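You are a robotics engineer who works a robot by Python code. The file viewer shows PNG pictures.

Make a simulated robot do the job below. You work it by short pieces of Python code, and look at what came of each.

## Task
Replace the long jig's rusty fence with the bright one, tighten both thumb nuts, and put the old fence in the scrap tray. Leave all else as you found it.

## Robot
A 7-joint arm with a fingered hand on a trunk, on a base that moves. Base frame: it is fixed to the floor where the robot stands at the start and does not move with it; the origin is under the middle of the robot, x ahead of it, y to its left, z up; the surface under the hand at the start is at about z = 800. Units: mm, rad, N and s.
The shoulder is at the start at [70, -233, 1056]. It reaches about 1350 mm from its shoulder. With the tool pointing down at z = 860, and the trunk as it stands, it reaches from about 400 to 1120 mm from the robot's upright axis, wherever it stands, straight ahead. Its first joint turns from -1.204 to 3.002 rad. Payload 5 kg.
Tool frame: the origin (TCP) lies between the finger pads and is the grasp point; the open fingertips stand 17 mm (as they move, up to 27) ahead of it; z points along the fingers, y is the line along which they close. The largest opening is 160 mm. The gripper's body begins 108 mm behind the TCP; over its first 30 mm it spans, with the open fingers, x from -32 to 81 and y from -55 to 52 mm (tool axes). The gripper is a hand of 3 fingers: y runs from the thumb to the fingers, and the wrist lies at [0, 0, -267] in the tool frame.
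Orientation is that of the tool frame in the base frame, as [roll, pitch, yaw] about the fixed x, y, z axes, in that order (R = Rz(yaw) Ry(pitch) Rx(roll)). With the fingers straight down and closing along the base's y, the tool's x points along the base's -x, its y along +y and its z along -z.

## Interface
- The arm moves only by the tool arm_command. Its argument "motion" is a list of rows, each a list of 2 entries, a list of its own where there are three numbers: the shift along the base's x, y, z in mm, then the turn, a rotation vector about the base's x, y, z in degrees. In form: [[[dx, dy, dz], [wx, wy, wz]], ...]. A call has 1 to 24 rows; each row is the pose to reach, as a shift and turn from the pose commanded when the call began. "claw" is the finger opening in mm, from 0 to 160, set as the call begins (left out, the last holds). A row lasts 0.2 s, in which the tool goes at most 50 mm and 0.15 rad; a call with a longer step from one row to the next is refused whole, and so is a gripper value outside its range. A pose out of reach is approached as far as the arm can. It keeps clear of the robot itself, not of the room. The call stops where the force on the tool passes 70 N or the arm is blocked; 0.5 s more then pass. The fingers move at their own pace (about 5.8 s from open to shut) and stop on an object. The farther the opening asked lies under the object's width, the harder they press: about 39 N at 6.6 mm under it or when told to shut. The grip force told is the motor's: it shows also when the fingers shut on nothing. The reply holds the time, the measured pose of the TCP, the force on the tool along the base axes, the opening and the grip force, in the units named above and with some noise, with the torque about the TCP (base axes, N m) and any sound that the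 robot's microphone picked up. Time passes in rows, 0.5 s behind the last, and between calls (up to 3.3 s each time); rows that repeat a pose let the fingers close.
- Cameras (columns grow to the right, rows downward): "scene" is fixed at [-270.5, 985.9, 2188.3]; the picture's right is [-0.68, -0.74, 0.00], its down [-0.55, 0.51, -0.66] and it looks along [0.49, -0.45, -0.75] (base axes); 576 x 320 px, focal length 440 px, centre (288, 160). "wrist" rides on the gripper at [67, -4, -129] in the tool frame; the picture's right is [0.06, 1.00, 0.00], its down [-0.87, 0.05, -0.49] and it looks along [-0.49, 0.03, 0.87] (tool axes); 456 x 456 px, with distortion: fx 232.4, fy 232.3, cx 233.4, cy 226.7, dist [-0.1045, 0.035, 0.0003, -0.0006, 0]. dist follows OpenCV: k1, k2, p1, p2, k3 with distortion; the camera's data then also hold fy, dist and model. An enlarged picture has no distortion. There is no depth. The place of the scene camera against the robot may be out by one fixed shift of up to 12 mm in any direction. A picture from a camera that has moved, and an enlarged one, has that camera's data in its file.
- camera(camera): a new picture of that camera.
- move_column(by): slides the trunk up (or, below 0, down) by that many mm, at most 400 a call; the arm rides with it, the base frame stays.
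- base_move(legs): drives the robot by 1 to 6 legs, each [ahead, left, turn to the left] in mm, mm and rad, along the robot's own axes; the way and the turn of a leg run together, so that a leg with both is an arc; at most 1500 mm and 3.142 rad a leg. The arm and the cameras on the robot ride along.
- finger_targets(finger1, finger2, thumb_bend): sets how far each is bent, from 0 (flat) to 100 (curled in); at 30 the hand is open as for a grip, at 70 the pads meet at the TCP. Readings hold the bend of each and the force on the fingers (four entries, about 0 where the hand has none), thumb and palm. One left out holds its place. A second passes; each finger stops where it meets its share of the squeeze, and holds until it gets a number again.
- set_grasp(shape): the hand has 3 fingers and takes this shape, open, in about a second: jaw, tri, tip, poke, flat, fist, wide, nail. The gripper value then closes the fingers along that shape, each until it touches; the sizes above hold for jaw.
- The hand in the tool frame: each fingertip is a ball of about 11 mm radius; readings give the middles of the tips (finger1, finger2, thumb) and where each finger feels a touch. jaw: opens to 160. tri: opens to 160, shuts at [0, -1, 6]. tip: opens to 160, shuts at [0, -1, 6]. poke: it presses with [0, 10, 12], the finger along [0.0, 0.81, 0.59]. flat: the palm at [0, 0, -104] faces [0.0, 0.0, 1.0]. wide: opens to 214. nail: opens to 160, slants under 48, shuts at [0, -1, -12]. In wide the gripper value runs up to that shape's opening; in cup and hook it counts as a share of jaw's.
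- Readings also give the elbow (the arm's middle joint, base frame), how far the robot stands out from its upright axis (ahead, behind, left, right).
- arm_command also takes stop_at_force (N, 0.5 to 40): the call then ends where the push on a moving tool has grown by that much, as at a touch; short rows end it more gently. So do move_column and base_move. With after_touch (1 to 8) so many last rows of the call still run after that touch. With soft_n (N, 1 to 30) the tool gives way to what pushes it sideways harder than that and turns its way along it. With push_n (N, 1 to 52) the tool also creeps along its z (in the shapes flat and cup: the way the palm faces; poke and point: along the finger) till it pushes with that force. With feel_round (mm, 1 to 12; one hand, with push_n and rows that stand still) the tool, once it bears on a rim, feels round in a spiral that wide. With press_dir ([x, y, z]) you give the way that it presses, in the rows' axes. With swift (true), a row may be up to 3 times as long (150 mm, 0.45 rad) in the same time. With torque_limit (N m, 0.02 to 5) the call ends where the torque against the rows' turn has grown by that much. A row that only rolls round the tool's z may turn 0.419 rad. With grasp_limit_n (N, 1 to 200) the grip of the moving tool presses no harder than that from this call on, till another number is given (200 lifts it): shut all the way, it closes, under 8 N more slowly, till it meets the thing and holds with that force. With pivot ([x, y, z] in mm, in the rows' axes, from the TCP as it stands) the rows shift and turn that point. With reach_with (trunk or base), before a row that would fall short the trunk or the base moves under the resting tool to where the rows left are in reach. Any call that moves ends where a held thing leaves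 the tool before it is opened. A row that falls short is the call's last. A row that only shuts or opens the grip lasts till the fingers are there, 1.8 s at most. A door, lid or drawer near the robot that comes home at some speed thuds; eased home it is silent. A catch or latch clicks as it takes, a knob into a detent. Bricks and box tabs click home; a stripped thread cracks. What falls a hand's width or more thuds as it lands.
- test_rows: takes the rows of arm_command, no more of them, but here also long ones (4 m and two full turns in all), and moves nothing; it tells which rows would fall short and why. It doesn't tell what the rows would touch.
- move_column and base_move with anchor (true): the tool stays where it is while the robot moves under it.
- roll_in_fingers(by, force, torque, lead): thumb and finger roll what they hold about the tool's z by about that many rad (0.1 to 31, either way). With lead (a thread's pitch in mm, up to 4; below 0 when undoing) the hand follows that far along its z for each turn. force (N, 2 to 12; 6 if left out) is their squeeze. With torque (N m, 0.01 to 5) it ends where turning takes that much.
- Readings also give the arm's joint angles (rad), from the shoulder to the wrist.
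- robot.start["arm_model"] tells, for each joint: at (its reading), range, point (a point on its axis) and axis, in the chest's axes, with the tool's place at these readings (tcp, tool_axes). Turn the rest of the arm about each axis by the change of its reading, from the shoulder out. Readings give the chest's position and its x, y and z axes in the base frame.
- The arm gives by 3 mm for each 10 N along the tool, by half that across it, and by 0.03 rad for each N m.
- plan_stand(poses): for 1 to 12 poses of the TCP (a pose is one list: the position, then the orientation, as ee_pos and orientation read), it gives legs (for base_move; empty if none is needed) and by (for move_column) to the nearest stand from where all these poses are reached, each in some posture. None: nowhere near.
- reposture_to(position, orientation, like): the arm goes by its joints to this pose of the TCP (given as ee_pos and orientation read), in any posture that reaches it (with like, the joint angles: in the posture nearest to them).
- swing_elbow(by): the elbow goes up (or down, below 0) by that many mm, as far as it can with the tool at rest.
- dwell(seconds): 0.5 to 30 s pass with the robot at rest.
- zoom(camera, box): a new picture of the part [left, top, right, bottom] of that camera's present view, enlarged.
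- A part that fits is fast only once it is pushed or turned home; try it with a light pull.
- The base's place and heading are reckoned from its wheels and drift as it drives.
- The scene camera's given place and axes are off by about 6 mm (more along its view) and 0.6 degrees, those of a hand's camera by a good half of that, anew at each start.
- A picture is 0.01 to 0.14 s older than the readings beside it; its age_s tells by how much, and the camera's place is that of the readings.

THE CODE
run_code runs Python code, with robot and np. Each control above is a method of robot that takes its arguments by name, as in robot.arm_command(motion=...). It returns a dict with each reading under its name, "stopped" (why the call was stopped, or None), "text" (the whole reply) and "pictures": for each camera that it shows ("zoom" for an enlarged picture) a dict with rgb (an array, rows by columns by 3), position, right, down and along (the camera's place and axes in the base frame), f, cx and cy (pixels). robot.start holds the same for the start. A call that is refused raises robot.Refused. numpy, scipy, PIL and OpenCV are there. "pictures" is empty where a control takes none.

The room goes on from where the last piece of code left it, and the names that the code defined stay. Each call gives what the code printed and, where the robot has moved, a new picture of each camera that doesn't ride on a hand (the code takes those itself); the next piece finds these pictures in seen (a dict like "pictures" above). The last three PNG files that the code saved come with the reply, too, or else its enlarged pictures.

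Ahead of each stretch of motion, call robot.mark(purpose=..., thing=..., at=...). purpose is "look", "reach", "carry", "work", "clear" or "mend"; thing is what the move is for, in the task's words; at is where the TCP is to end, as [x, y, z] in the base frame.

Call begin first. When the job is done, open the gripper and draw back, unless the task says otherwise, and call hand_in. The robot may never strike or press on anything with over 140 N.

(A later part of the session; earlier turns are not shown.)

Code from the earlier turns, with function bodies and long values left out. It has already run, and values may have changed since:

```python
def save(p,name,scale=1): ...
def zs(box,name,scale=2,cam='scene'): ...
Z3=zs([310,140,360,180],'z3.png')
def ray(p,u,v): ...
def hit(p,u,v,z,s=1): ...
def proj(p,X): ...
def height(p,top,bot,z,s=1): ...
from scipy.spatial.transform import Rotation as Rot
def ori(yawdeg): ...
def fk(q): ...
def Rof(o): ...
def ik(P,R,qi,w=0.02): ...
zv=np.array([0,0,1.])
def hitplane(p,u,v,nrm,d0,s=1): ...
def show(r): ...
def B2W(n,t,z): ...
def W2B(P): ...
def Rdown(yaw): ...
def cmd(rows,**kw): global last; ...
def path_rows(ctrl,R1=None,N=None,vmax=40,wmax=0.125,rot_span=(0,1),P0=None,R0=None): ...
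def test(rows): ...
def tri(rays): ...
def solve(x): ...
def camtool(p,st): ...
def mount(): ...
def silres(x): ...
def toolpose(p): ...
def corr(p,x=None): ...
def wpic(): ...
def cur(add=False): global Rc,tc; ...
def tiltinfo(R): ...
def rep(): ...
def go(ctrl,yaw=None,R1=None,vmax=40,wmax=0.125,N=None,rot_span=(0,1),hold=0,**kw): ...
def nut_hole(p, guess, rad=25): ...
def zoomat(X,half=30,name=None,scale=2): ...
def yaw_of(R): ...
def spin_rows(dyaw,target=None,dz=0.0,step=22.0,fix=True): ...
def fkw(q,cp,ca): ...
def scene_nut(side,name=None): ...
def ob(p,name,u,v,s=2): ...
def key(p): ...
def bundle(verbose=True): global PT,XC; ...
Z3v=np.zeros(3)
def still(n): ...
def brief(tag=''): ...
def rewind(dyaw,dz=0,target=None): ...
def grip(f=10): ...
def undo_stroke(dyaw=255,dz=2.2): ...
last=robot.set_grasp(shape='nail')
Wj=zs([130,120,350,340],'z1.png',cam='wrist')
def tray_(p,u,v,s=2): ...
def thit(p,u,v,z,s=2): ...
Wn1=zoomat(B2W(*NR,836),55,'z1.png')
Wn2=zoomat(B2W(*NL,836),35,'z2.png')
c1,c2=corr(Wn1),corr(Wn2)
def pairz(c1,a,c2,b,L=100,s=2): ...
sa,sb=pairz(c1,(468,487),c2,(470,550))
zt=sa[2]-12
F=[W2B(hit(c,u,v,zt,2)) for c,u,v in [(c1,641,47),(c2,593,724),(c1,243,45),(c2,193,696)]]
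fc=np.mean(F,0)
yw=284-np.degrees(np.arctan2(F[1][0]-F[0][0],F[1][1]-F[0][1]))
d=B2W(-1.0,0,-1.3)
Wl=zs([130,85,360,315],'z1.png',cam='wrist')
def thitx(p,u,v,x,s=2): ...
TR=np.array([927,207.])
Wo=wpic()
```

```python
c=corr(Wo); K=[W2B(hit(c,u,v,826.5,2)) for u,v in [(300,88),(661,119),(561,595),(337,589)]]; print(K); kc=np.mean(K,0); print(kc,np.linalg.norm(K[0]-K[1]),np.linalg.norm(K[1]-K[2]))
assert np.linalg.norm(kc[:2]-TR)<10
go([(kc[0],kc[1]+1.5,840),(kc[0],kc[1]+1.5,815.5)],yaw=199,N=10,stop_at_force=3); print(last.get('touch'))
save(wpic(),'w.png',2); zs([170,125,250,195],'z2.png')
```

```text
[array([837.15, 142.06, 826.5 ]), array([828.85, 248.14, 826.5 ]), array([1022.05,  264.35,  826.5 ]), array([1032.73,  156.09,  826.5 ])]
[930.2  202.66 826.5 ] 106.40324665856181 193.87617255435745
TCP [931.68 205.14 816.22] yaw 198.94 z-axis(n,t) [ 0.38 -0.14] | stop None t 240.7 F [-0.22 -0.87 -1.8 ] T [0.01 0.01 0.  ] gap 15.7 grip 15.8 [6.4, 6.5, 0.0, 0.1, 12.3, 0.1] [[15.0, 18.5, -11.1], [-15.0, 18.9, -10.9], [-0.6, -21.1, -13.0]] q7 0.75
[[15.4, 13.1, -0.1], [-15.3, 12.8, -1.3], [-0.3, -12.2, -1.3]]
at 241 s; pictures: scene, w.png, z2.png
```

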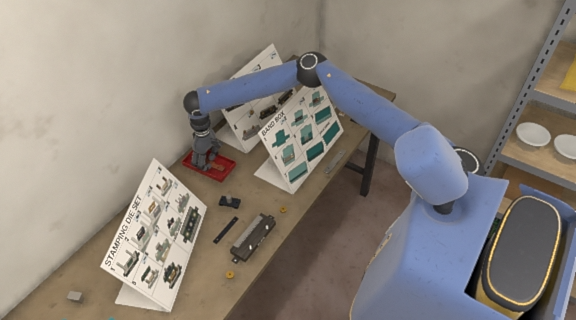

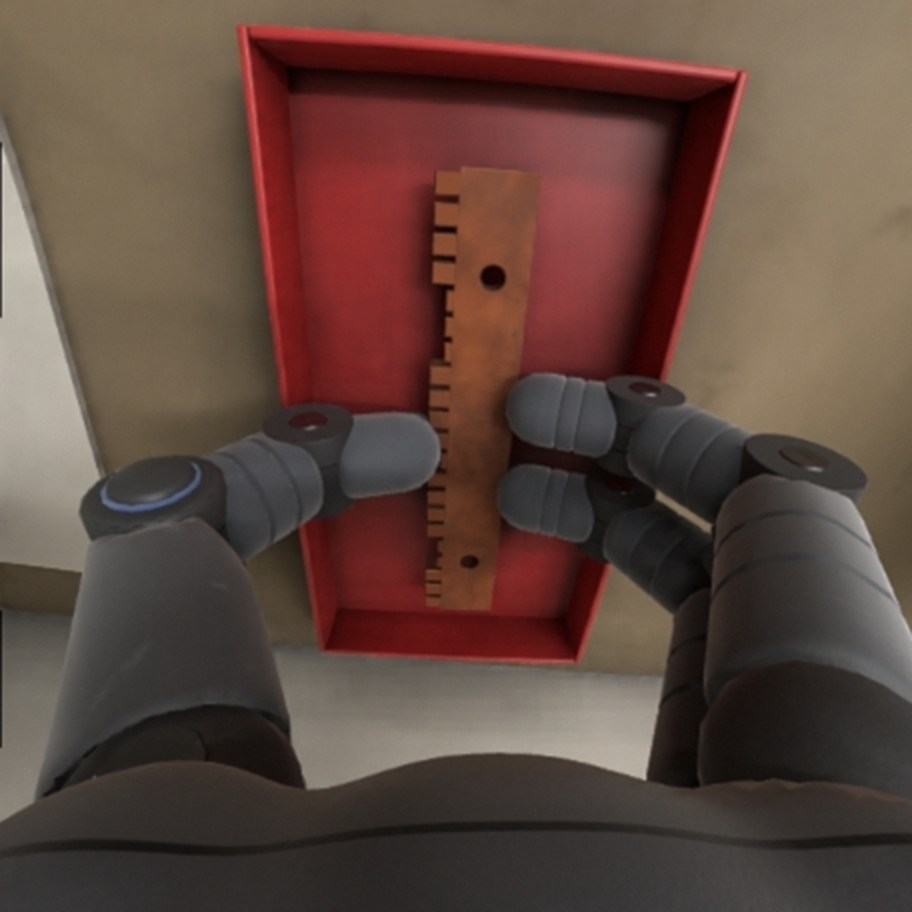

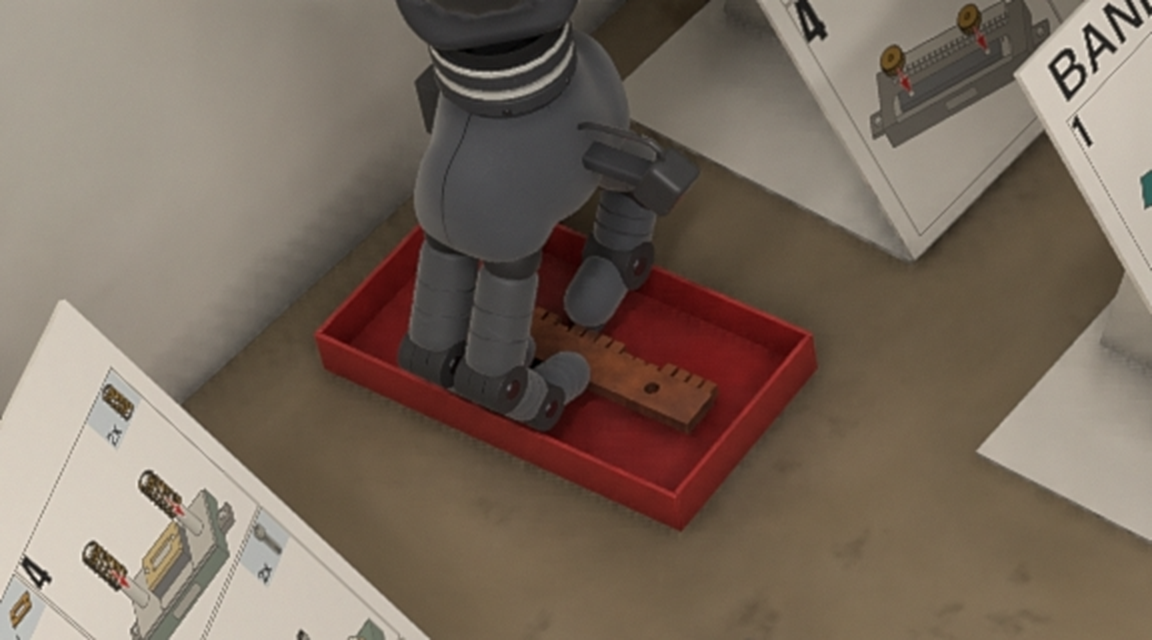

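```python
robot.mark(purpose='clear',thing='rusty fence',at=list(B2W(915,215,885)))
cmd(still(3),claw=25); brief('open'); print(last.get('touch'))
go([(931,205,865),(910,220,890)],vmax=22,claw=30)
zs([170,125,250,195],'z2.png')
print('card edge',W2B(hit(Z3,90,640,801,2)),W2B(hit(Z3,600,0,801,2)),'fence back',W2B(hit(Z3,389,494,808,2)),W2B(hit(Z3,684,139,808,2)))
NF=np.array([498.8,-100.])
P,R=cur(); ctrl=[B2W(*c) for c in [(640,360,910),(440,300,910),(470,60,910),(NF[0]-3,NF[1],905),(NF[0]-3,NF[1],850)]]
rows=path_rows(ctrl,Rdown(103),vmax=48,P0=P,R0=R); print(len(rows),max(np.linalg.norm(np.diff([a for a,b in rows],axis=0),axis=1)))
HS=[((0,-30,-13),13),((0,-52,-23),15),((0,-60,-55),18),((15,28,-12),12),((-15,28,-12),12),((15,50,-24),17),((-15,50,-24),17),((15,58,-55),20),((-15,58,-55),20),((67,-4,-135),25),((0,0,-135),58),((0,0,-200),50),((0,0,-267),50)]
def cardpts(n0,t0,t1,top,back):
    return np.array([B2W(a+(top-a)*s,t,801+262*s) for a in (n0,back) for s in np.linspace(0,1,40) for t in np.linspace(t0,t1,60)])
CP=cardpts(555,-285,142,706,744)
def clear(rows,P,R):
    out=[]
    for a,b in rows:
        Ri=Rot.from_rotvec(np.radians(b)).as_matrix()@R
        out.append(min(np.min(np.linalg.norm(CP-(P+a+Ri@np.array(c)),axis=1))-r for c,r in HS))
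    return np.round(out)
print(clear(rows,P,R)); test(rows)
```

```text
open TCP [929.56 205.73 817.19] stop None t 242.1 F [0.16 0.01 0.47] Tz 0.01 gap 25.3 [0.5, 0.1, 0.0, 0.0, 1.4, 0.0] q7 0.75 
[[14.9, 50.4, -8.7], None, [-0.3, -54.6, -8.0]]
TCP [911.1  218.13 887.48] yaw 198.84 z-axis(n,t) [ 0.33 -0.06] | stop None t 243.6 F [ 0.46 -0.63  0.2 ] T [-0.   -0.01 -0.02] gap 30.8 grip 0.1 [0.0, 0.0, 0.0, 0.0, 0.0, 0.0] [[14.9, 25.4, -11.9], [-15.5, 24.6, -11.2], [-0.2, -26.6, -13.3]] q7 0.801
card edge [536.07  47.71 801.  ] [ 538.37 -221.1   801.  ] fence back [494.56 -30.42 808.  ] [ 491.32 -181.7   808.  ]
21 47.62237331081711
[120. 114. 109. 103.  75.  61.  73.  71.  80.  88.  86.  65.  53.  59.  60.  57.  51.  44.  36.  30.  27.]
every row is in reach
fingertips at the last pose, as now bent (base frame): [[527.0, 44.0, 863.0], [533.0, 15.0, 863.0], [479.0, 17.0, 864.0]]
at 244 s; pictures: scene, z2.png
```

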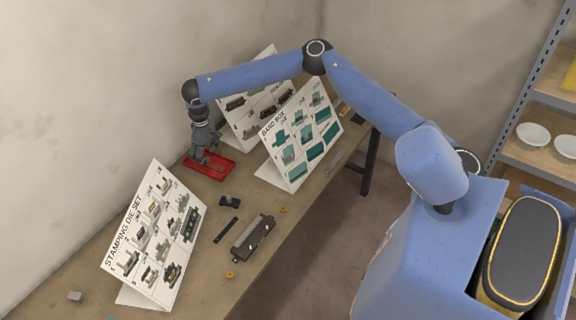

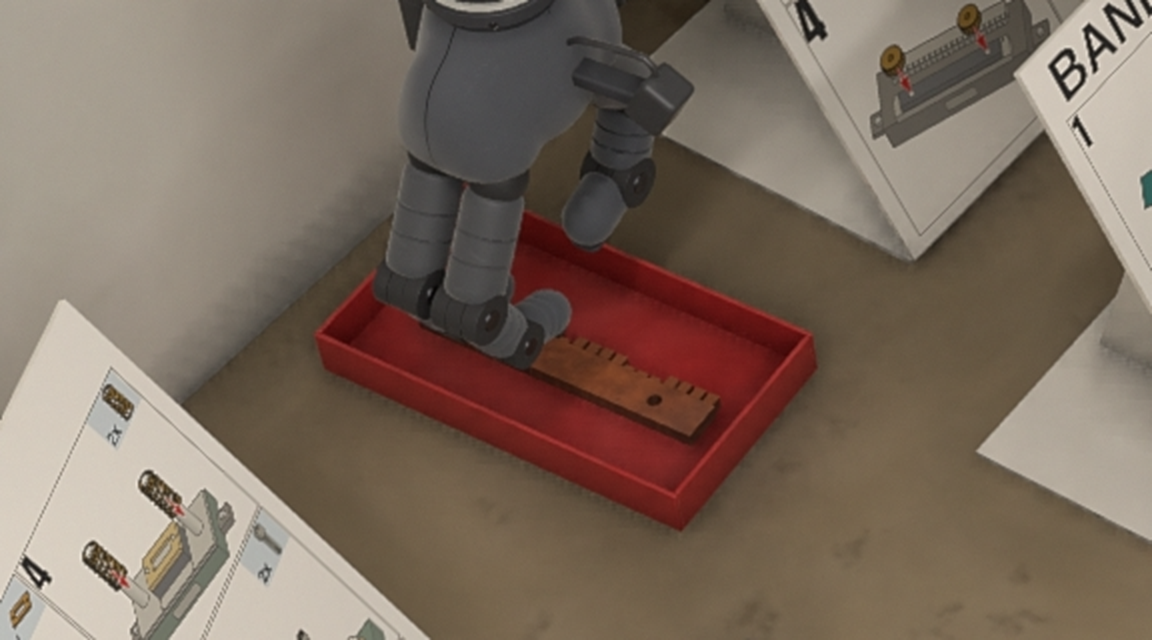

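```python
robot.mark(purpose='reach',thing='bright fence',at=list(B2W(*NF,804)))
rows=path_rows(ctrl,Rdown(103),N=24,P0=P,R0=R); cmd(rows,claw=26); rep(); print(last['joint angles'],W2B(last['elbow']))
Wp=wpic(); save(Wp,'w.png',2)
Wp1=zoomat(B2W(502.5,-50,809),45,'z1.png'); Wp2=zoomat(B2W(501,-150,809),35,'z2.png')
```

```text
TCP [ 495.78 -100.87  852.76] yaw 103.22 z-axis(n,t) [-0.27  0.27] | stop None t 248.9 F [ 0.19 -0.05  0.1 ] T [-0.01 -0.02 -0.03] gap 24.7 grip 0.1 [0.1, 0.0, 0.0, 0.0, 0.0, 0.1] [[14.5, 23.5, -12.2], [-14.6, 23.1, -12.2], [0.5, -24.3, -12.4]] q7 2.527
[2.005, 1.264, -2.147, 2.239, -1.368, 0.003, 2.527] [ 218.06 -410.14 1302.3 ]
at 249 s; pictures: scene, w.png, z1.png, z2.png
```

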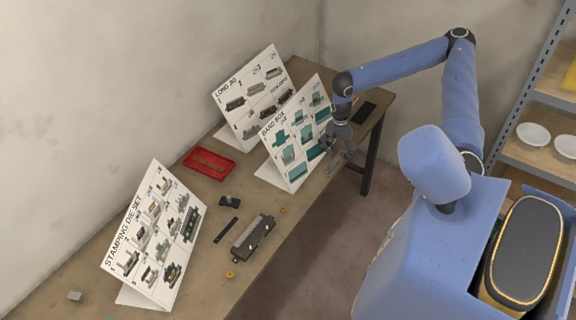

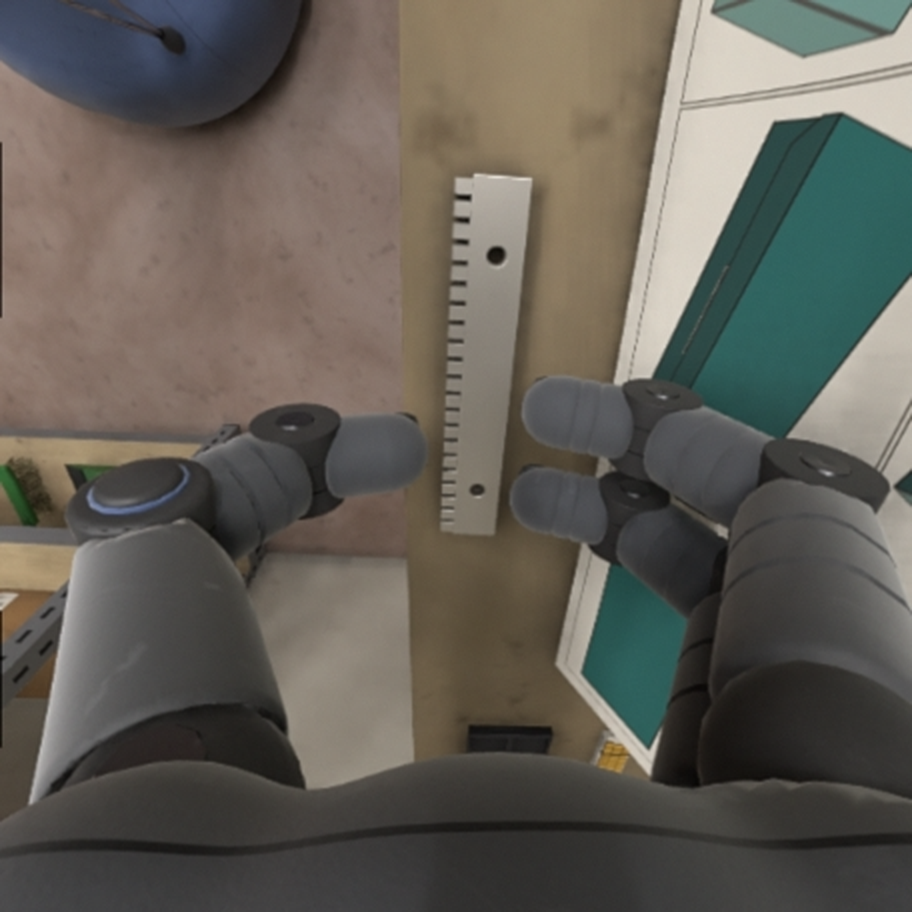

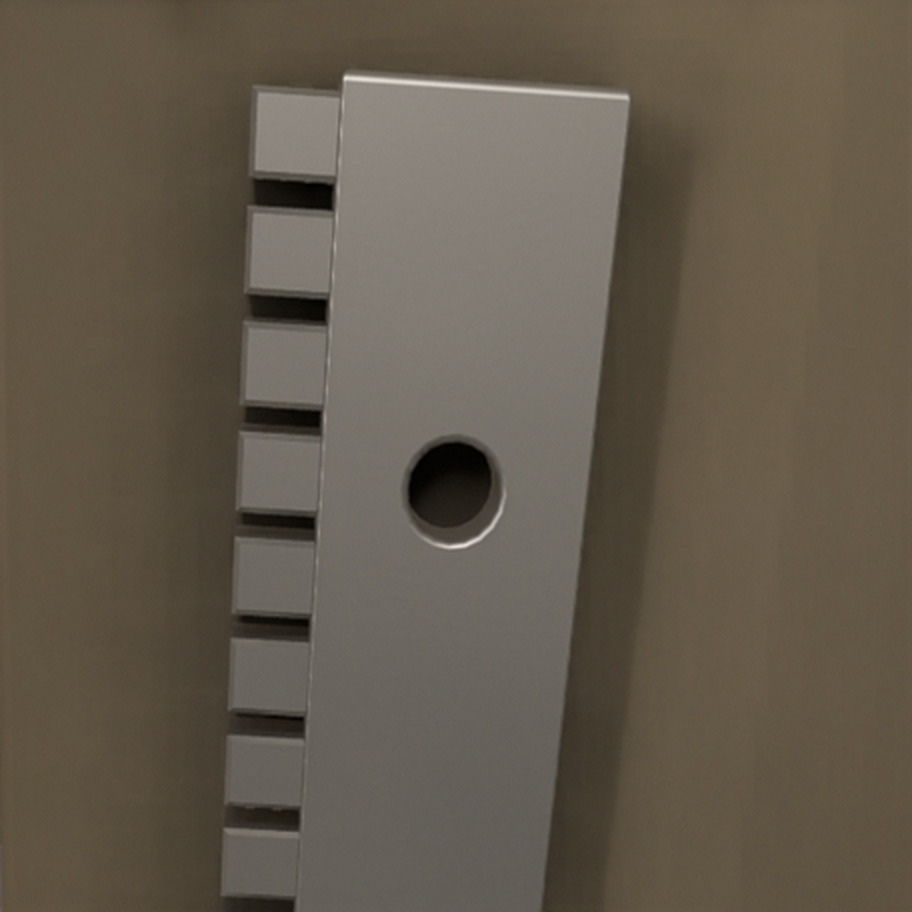

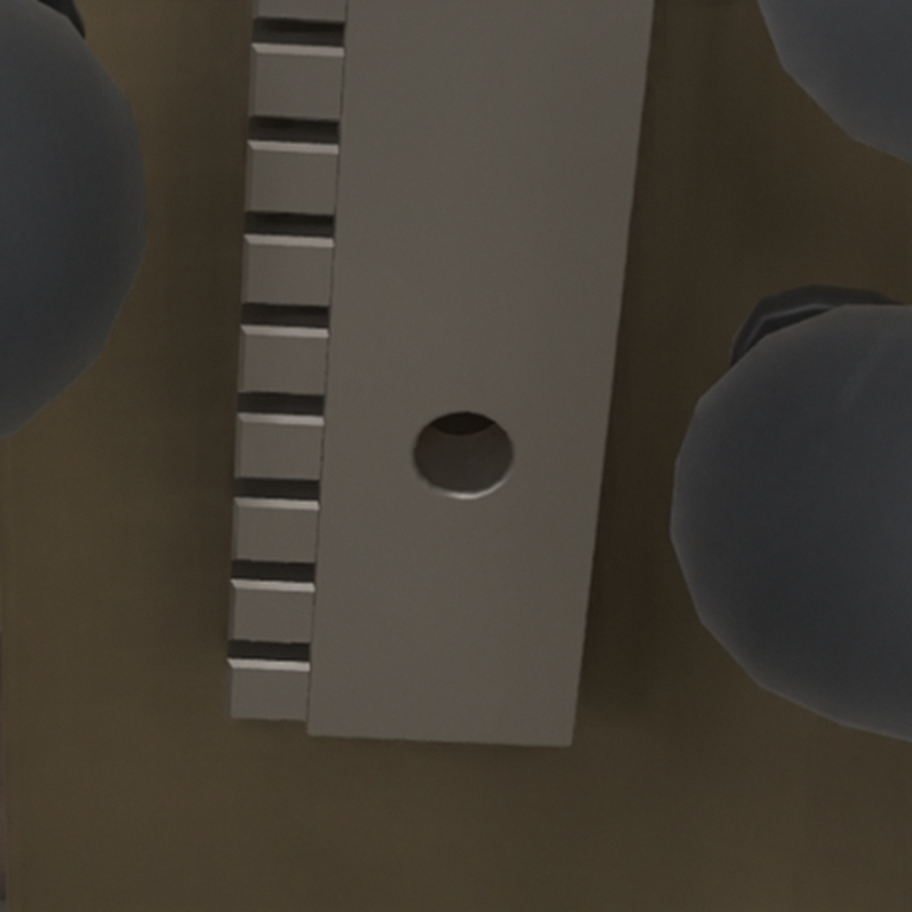

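```python
c1,c2=corr(Wp1),corr(Wp2)
sa,sb=pairz(c1,(454,492),c2,(463.5,455)); print(sa,sb); zt=sa[2]
F=[W2B(hit(c,u,v,zt,2)) for c,u,v in [(c1,630,94),(c2,571,746),(c1,252,86),(c2,231,717)]]; print(F)
fc=np.mean(F,0); yw=104-np.degrees(np.arctan2(sa[0]-sb[0],sa[1]-sb[1])); print(fc,yw)
c=corr(Wp); print('card edge',[W2B(hit(c,u,v,zt-7,2)) for u,v in [(680,0),(617,370),(556,665)]])
P,R=toolpose(Wp)
def wtool(p,u,v,x):
    o,d=ray(corr(p),u/2,v/2); P,R=toolpose(p); o=R.T@(o-P); d=R.T@d; return o+d*(x-o[0])/d[0]
print(wtool(Wp,661,394,28),wtool(Wp,701,400,28),wtool(Wp,822,464,29),wtool(Wp,888,485,29))
```

```text
[502.55 -51.33 807.38] [ 501.4  -151.33  807.38]
[array([512.59, -25.7 , 807.38]), array([ 510.93, -176.95,  807.38]), array([486.73, -26.45, 807.38]), array([ 485.52, -175.41,  807.38])]
[ 498.95 -101.13  807.38] 103.34301227042089
card edge [array([554.07,  26.82, 800.38]), array([556.49, -93.56, 800.38]), array([ 558.97, -285.43,  800.38])]
[ 28.    44.61 -25.83] [ 28.    54.11 -28.03] [ 29.    63.82 -59.46] [ 29.    72.27 -66.04]
at 249 s; pictures: none, as the robot has not moved
```

```python
go([(fc[0],fc[1],835),(fc[0],fc[1],820),(fc[0],fc[1],zt-4.9)],yaw=yw,vmax=7,stop_at_force=4); print(last.get('touch'))
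if last['stopped'] is None:
    cmd(still(7),claw=0,grasp_limit_n=17); rep(); print(last.get('touch'),last.get('mean force'))
    robot.mark(purpose='carry',thing='bright fence',at=list(B2W(541,388,830)))
    cmd([(zv*z,Z3v) for z in (1,3,7,13,20,26,30)]); rep(); print(last.get('touch'))
Wq=zs([130,85,360,315],'z1.png',cam='wrist'); zs([300,125,370,190],'z2.png')
```

```text
TCP [ 499.76 -100.43  801.95] yaw 103.12 z-axis(n,t) [-0.05 -0.04] | stop None t 251.8 F [-0.7   0.07  0.1 ] T [-0.03  0.04 -0.01] gap 24.7 grip 0.0 [0.0, 0.1, 0.1, 0.1, 0.0, 0.0] [[14.5, 23.5, -12.2], [-14.6, 23.1, -12.2], [0.5, -24.3, -12.4]] q7 2.508
None
TCP [ 500.26 -100.59  803.16] yaw 103.29 z-axis(n,t) [-0.01 -0.14] | stop None t 253.6 F [0.56 0.17 2.7 ] T [ 0.01 -0.    0.01] gap 20.4 grip 5.0 [2.1, 2.4, 0.0, 0.0, 4.1, 0.1] [[14.5, 21.1, -12.8], [-14.6, 20.9, -11.4], [-0.1, -20.4, -13.5]] q7 2.508
[[15.1, 13.2, -5.2], [-14.9, 13.9, -6.2], [0.3, -12.3, -4.1]] [0.26, -0.14, 1.93]
TCP [ 497.85 -100.99  821.55] yaw 103.18 z-axis(n,t) [-0.1  -0.13] | stop stopped in row 6: the held thing left the tool; the commanded pose is now the measured one t 254.8 F [-0.46  0.22 -0.9 ] T [-0.03 -0.    0.02] gap 12.5 grip 0.0 [0.1, 0.0, 0.0, 0.0, 0.0, 0.1] [[14.6, 16.7, -11.9], [-14.9, 17.0, -12.4], [0.0, -16.1, -12.7]] q7 2.52
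None
at 255 s; pictures: scene, z1.png, z2.png
```

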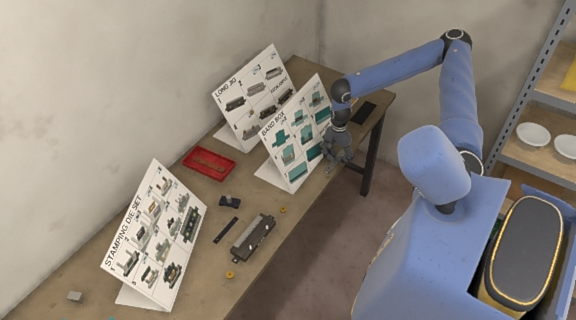

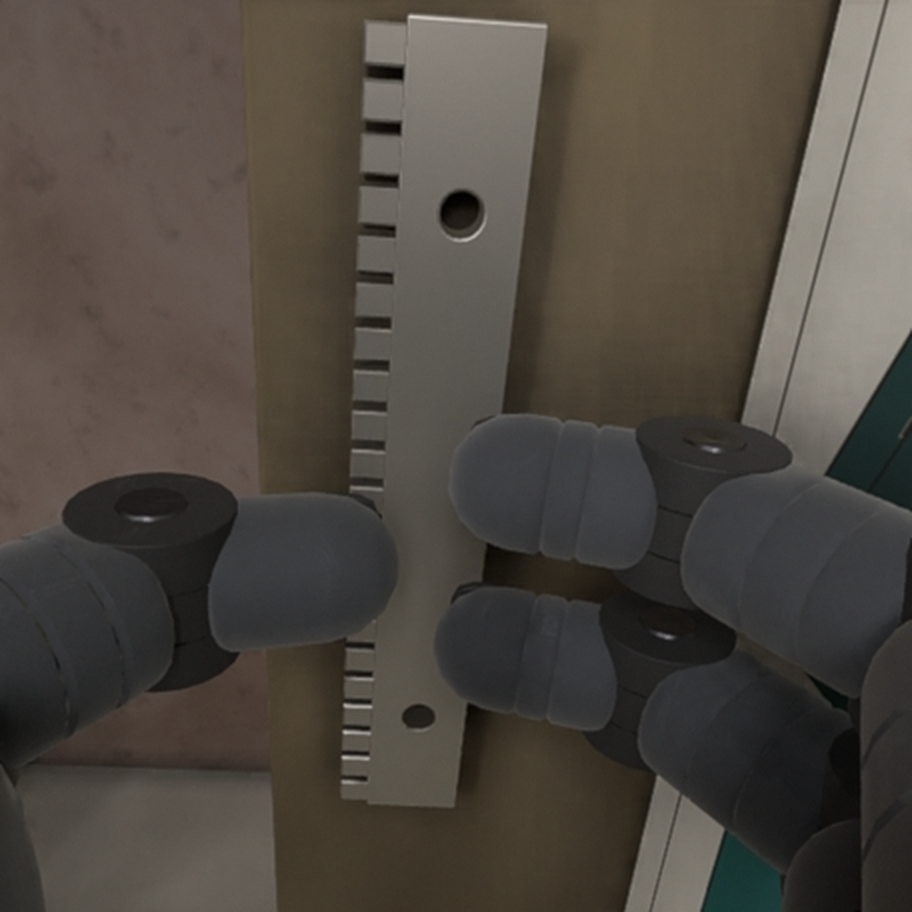

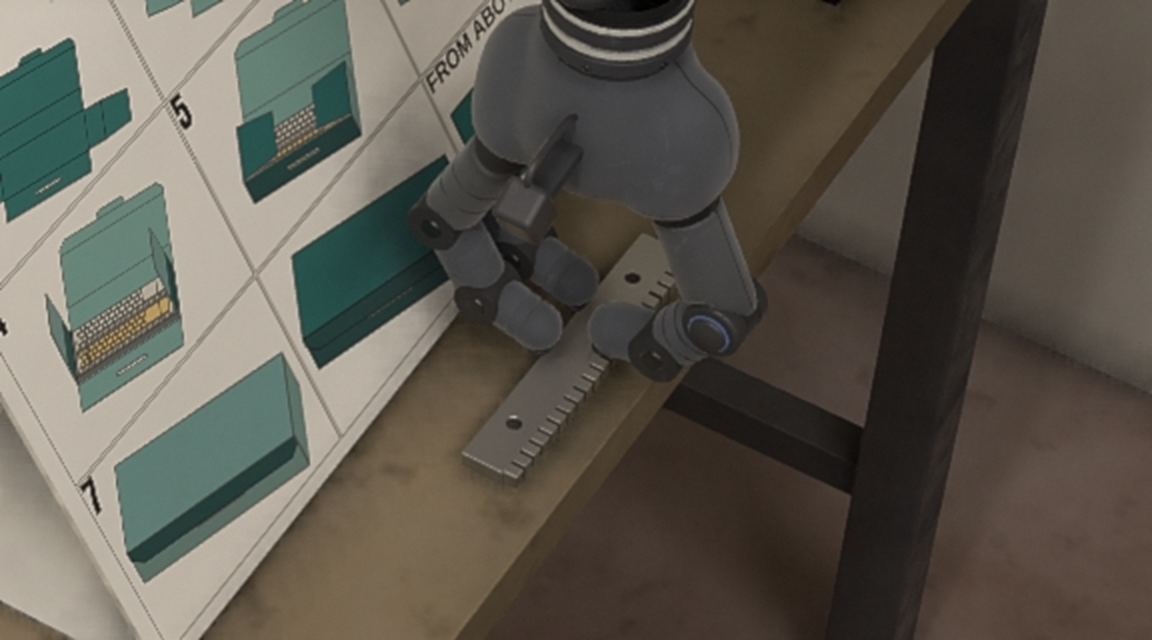

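```python
c=corr(Wq); sa,sb=pairz(c,(463,214),c,(418,716.5)); print(sa,sb); zt=sa[2]
yw=104-np.degrees(np.arctan2(sa[0]-sb[0],sa[1]-sb[1])); fc=(sa+sb)/2-[3,0,0]; print(fc,yw)
robot.mark(purpose='mend',thing='bright fence',at=list(B2W(fc[0],fc[1],zt-3)))
go([(fc[0],fc[1],818),(fc[0],fc[1],zt-3.0)],yaw=yw,N=7,claw=26,stop_at_force=4); print(last.get('touch'))
if last['stopped'] is None:
    cmd(still(7),claw=0,grasp_limit_n=18); rep(); print(last.get('touch'),last.get('mean force'))
Wq=zs([130,85,360,315],'z1.png',cam='wrist')
```

```text
[502.76 -51.99 807.3 ] [ 501.01 -151.98  807.3 ]
[ 498.89 -101.98  807.3 ] 102.99614821386956
TCP [ 497.17 -101.75  804.72] yaw 103.26 z-axis(n,t) [-0.09 -0.11] | stop None t 256.8 F [-0.36  1.02 -0.9 ] T [ 0.01 -0.01 -0.01] gap 24.4 grip 0.1 [0.0, 0.1, 0.0, 0.0, 0.1, 0.0] [[15.3, 22.3, -12.6], [-15.3, 23.1, -10.6], [0.1, -25.0, -13.3]] q7 2.508
None
TCP [ 497.48 -101.94  804.61] yaw 103.25 z-axis(n,t) [-0.1  -0.11] | stop None t 259.0 F [0.44 0.1  0.3 ] T [ 0.    0.02 -0.01] gap 17.9 grip 17.8 [7.1, 7.2, 0.0, 0.0, 13.8, 0.0] [[15.5, 19.2, -12.1], [-15.1, 20.1, -12.6], [0.1, -21.1, -13.7]] q7 2.508
[[15.6, 13.3, -1.9], [-15.2, 12.7, -1.1], [-1.3, -13.3, -1.3]] [0.25, 0.04, 0.43]
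at 259 s; pictures: scene, z1.png
```

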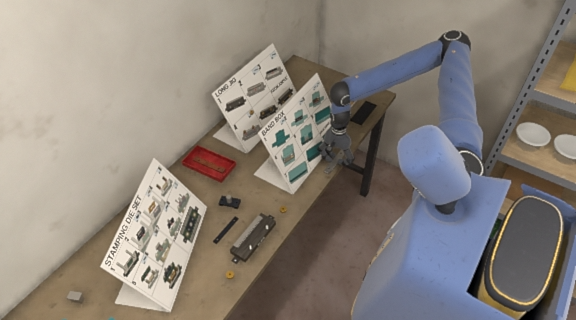

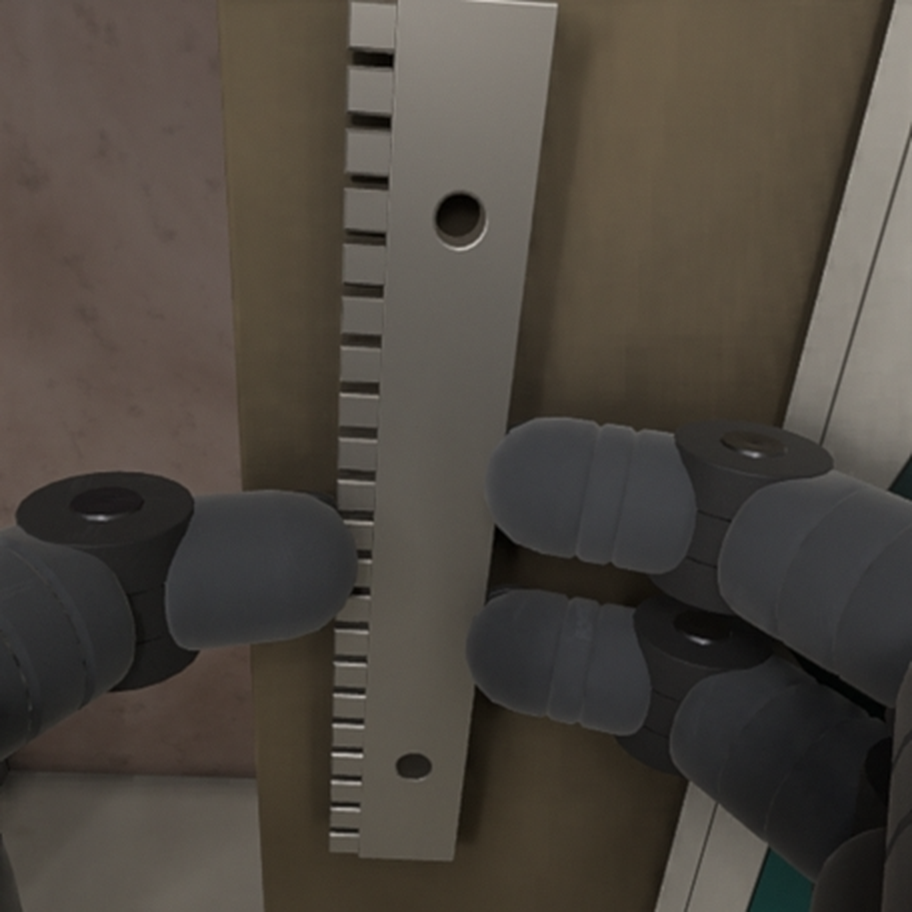

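```python
robot.mark(purpose='carry',thing='bright fence',at=list(B2W(541,388,830)))
go([(498,-102,835),(499,-95,852)],yaw=120,N=9,rot_span=(0.45,1)); print(last.get('touch'))
Wq2=zs([130,85,360,315],'z3.png',cam='wrist')
ok=last['stopped'] is None and last['gripper_force']>15 and last['finger_gap']>14.5
P,R=cur(); ctrl=[B2W(*c) for c in [(503,-70,935),(505,150,930),(541,388,935),(541.3,388,858)]]
rows=path_rows(ctrl,Rdown(283.9),N=24,rot_span=(0,0.95),P0=P,R0=R)
HS0=HS; HS=HS0+[((x,0,2),15) for x in (-70,-35,35,70)]; cl=clear(rows,P,R); HS=HS0; print(cl,rows[-1]); test(rows)
if ok and cl.min()>18 and rows[-1][1][2]>0:
    cmd(rows); rep(); print(last.get('touch'))
    Wr=zs([130,85,360,315],'z1.png',cam='wrist'); zs([230,205,285,260],'z2.png')
```

```text
TCP [498.61 -93.17 851.39] yaw 119.61 z-axis(n,t) [0.01 0.28] | stop None t 261.1 F [-0.51 -0.8  -2.3 ] T [-0.01 -0.01  0.01] gap 17.1 grip 17.9 [7.0, 7.0, 0.0, 0.0, 13.8, 0.0] [[15.2, 18.9, -12.0], [-14.9, 19.2, -12.0], [0.1, -21.1, -13.7]] q7 2.258
[[16.3, 14.0, -1.7], [-15.1, 12.9, -2.1], [0.7, -13.4, -2.6]]
[ 25.  28.  34.  35.  33.  31.  28.  26.  24.  22.  21.  27.  55.  68.  74.  91. 115. 141. 149. 157. 163. 165. 166. 165.] (array([-74.99, 477.21,   6.61]), array([  0.03,  -0.4 , 164.29]))
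every row is in reach
fingertips at the last pose, as now bent (base frame): [[419.0, 488.0, 870.0], [411.0, 517.0, 870.0], [454.0, 512.0, 871.0]]
TCP [543.42 387.37 858.02] yaw 284.25 z-axis(n,t) [-0.11  0.26] | stop None t 266.3 F [ 0.39 -0.1  -1.7 ] T [-0.04 -0.01  0.01] gap 16.8 grip 18.1 [6.7, 6.8, 0.0, 0.1, 13.4, 0.0] [[14.6, 20.2, -10.8], [-15.2, 20.3, -11.2], [0.1, -21.1, -13.7]] q7 0.204
[[14.8, 12.8, -1.5], [-15.2, 13.9, -1.3], [-0.4, -13.1, -1.8]]
at 266 s; pictures: scene, z3.png, z1.png, z2.png
```

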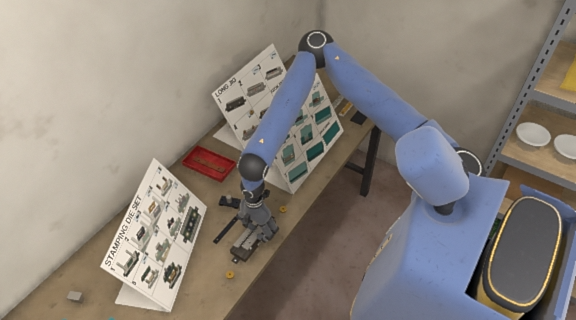

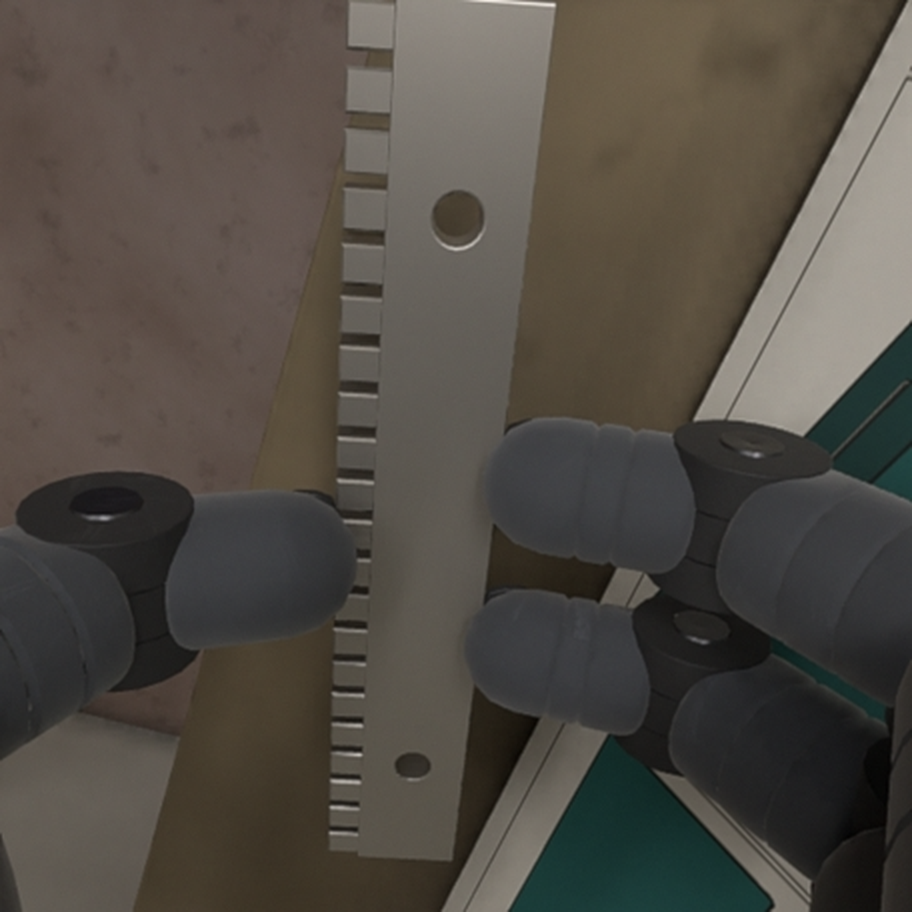

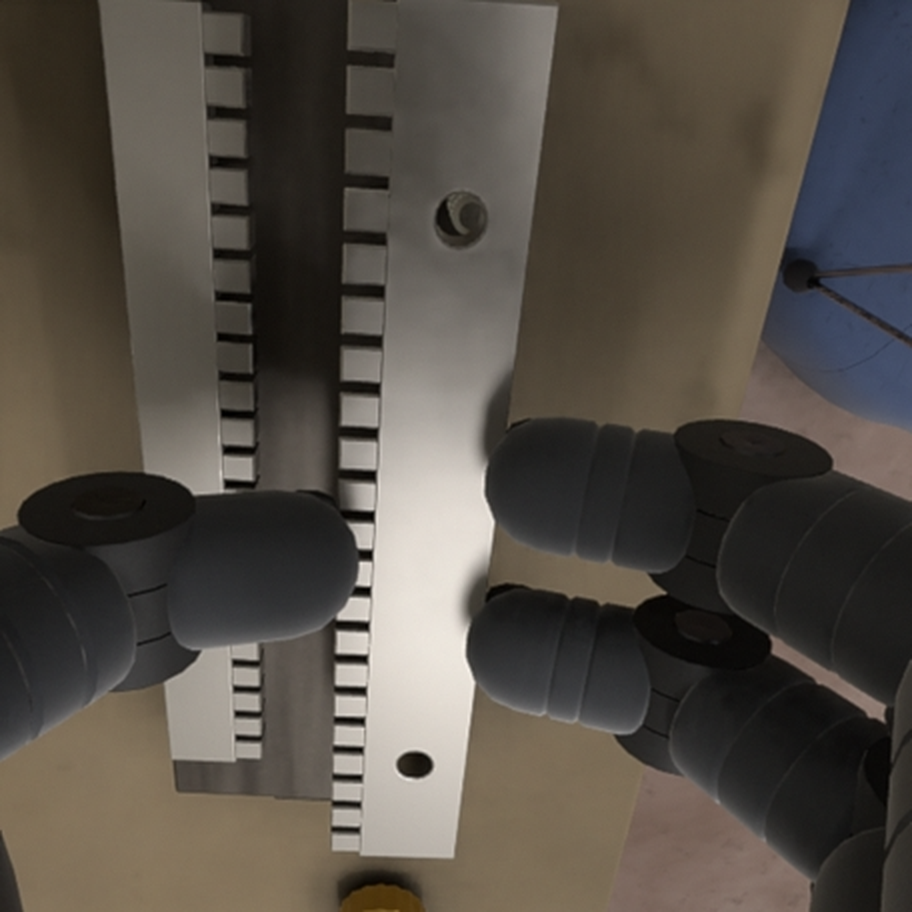

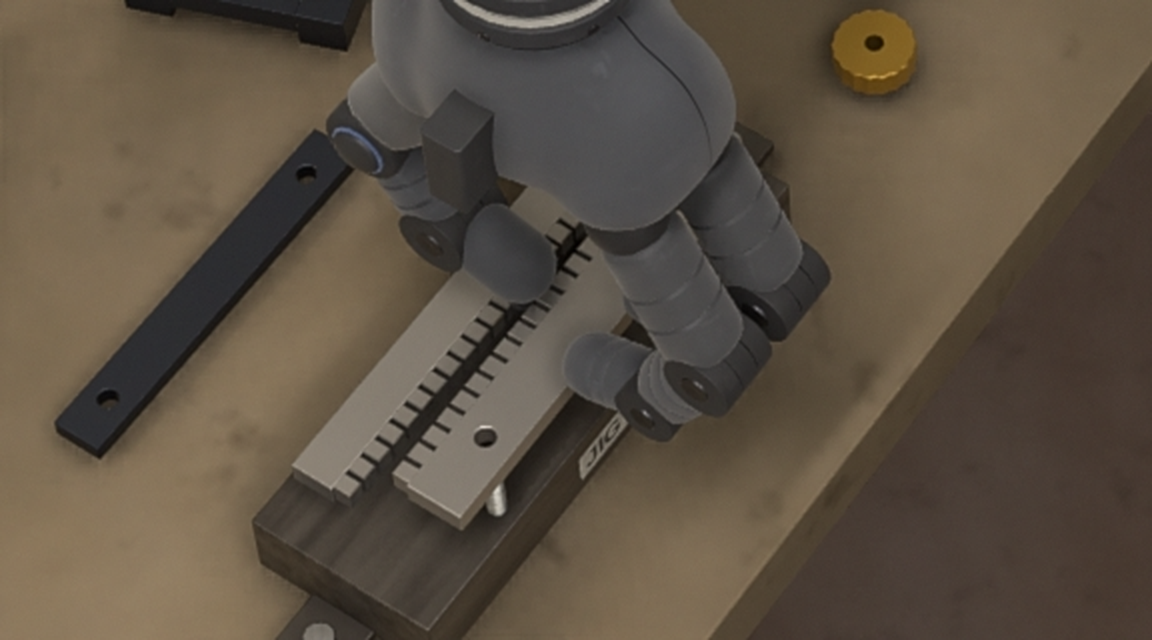

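```python
Ws1=zoomat(B2W(540,338,860),20,'z1.png'); Ws2=zoomat(B2W(560,450,850),48,'z2.png'); Ws3=zoomat(B2W(585,312,832),35,'z3.png')
```

```text
at 266 s; pictures: z1.png, z2.png, z3.png
```

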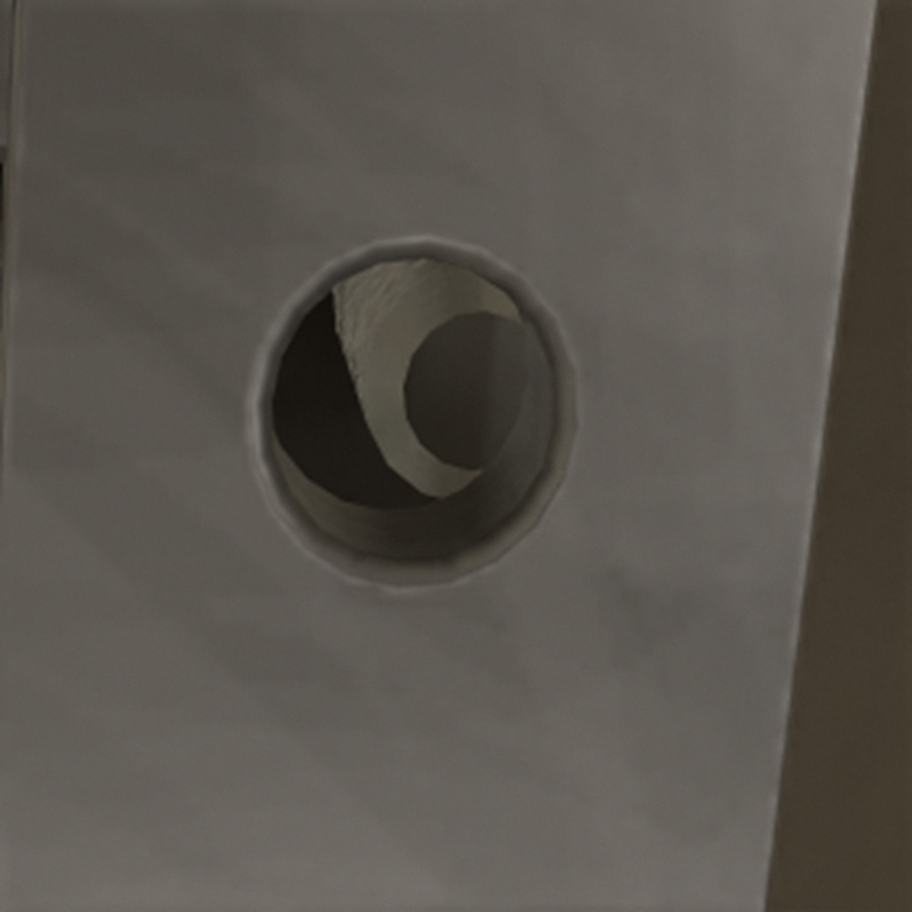

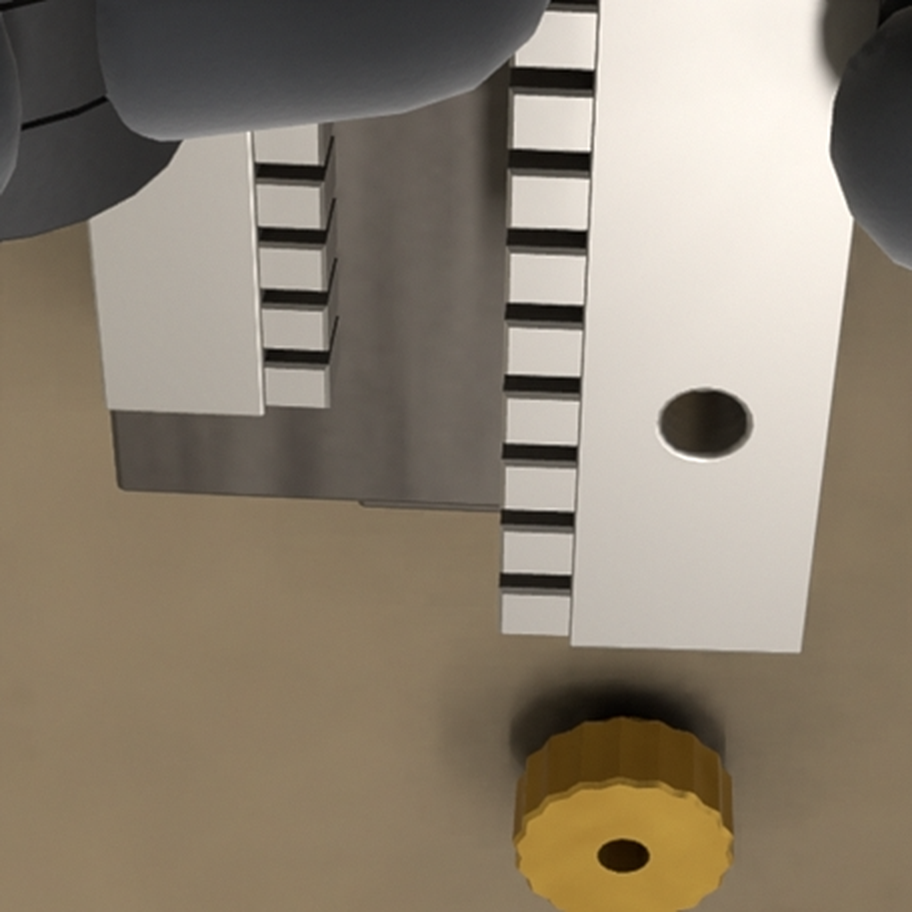

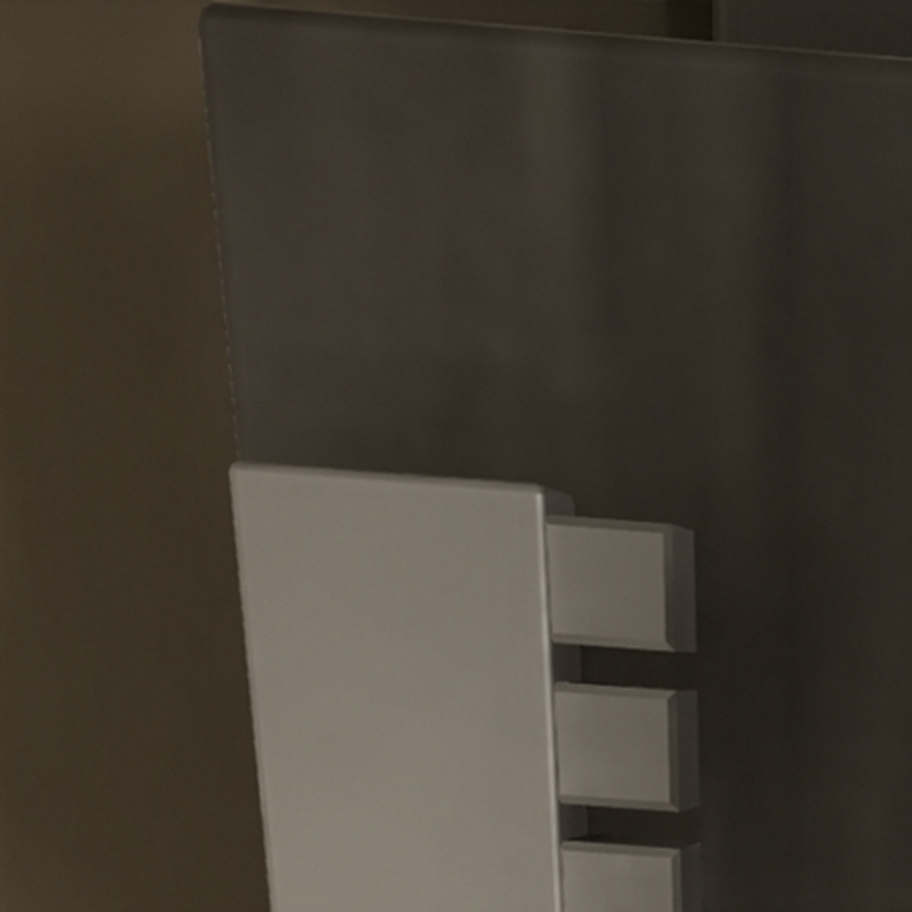

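```python
c1,c2,c3=corr(Ws1),corr(Ws2),corr(Ws3)
ha,hb=pairz(c1,(412.5,414),c2,(705,424.5)); print('holes',ha,hb)
ca,cb=pairz(c3,(229,465),c2,(108,409),151.5); print('comb',ca,cb)
st=W2B(hit(c1,478,392,ca[2]+12,2)); print('stud',st)
ang=lambda a,b: -np.degrees(np.arctan2(b[0]-a[0],b[1]-a[1]))
print('angles',ang(ha,hb),ang(ca,cb))
cj=corr(Wj); a,b=pairz(cj,(450.5,62),cj,(420,571)); a2,b2=W2B(hit(cj,100,0,a[2]-12,2)),W2B(hit(cj,166,619,a[2]-12,2)); print(ang(a,b),ang(a2,b2),a2[0]-a[0],ca[0]-st[0])
print('hole dia',np.linalg.norm(hit(c1,262,414,ha[2],2)-hit(c1,564,414,ha[2],2)))
# bottom rim of the hole
print('hole bottom',W2B(hit(c1,395,368,ha[2]-8,2)))
print('widths',np.linalg.norm(hit(c2,570,646,ha[2],2)-hit(c2,801,653,ha[2],2)),W2B(hit(c1,12,100,ha[2],2))[0]-W2B(hit(c1,862,125,ha[2],2))[0])
```

```text
holes [541.01 336.87 860.49] [540.37 436.87 860.49]
comb [596.19 312.63 832.4 ] [595.55 464.13 832.4 ]
stud [538.15 338.42 844.4 ]
angles 0.36888412944002924 0.24205083217475729
-0.0646042616845759 -0.3001107528686141 57.729730100361735 58.039433123219396
hole dia 7.215967759645241
hole bottom [540.98 336.91 852.49]
widths 19.695799264244435 19.76886374352091
at 266 s; pictures: none, as the robot has not moved
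```

```python
d=B2W(-2.85,1.55,-6.5)
cmd([(d*s,Z3v) for s in (0.3,0.7,1)],stop_at_force=4); rep()
Ws1=zoomat(B2W(538.3,338.3,854),20,'z1.png'); Ws2=zoomat(B2W(560,450,845),48,'z2.png'); Ws3=zoomat(B2W(585,312,832),35,'z3.png')
```

```text
TCP [538.72 389.45 851.55] yaw 284.08 z-axis(n,t) [-0.04  0.3 ] | stop None t 267.4 F [-0.07  0.12 -1.8 ] T [ 0.01  0.02 -0.04] gap 16.4 grip 18.3 [6.8, 6.9, 0.0, 0.0, 13.5, 0.1] [[14.6, 20.2, -10.8], [-15.2, 20.3, -11.2], [0.3, -20.1, -13.0]] q7 0.215
at 267 s; pictures: scene, z1.png, z2.png, z3.png
```

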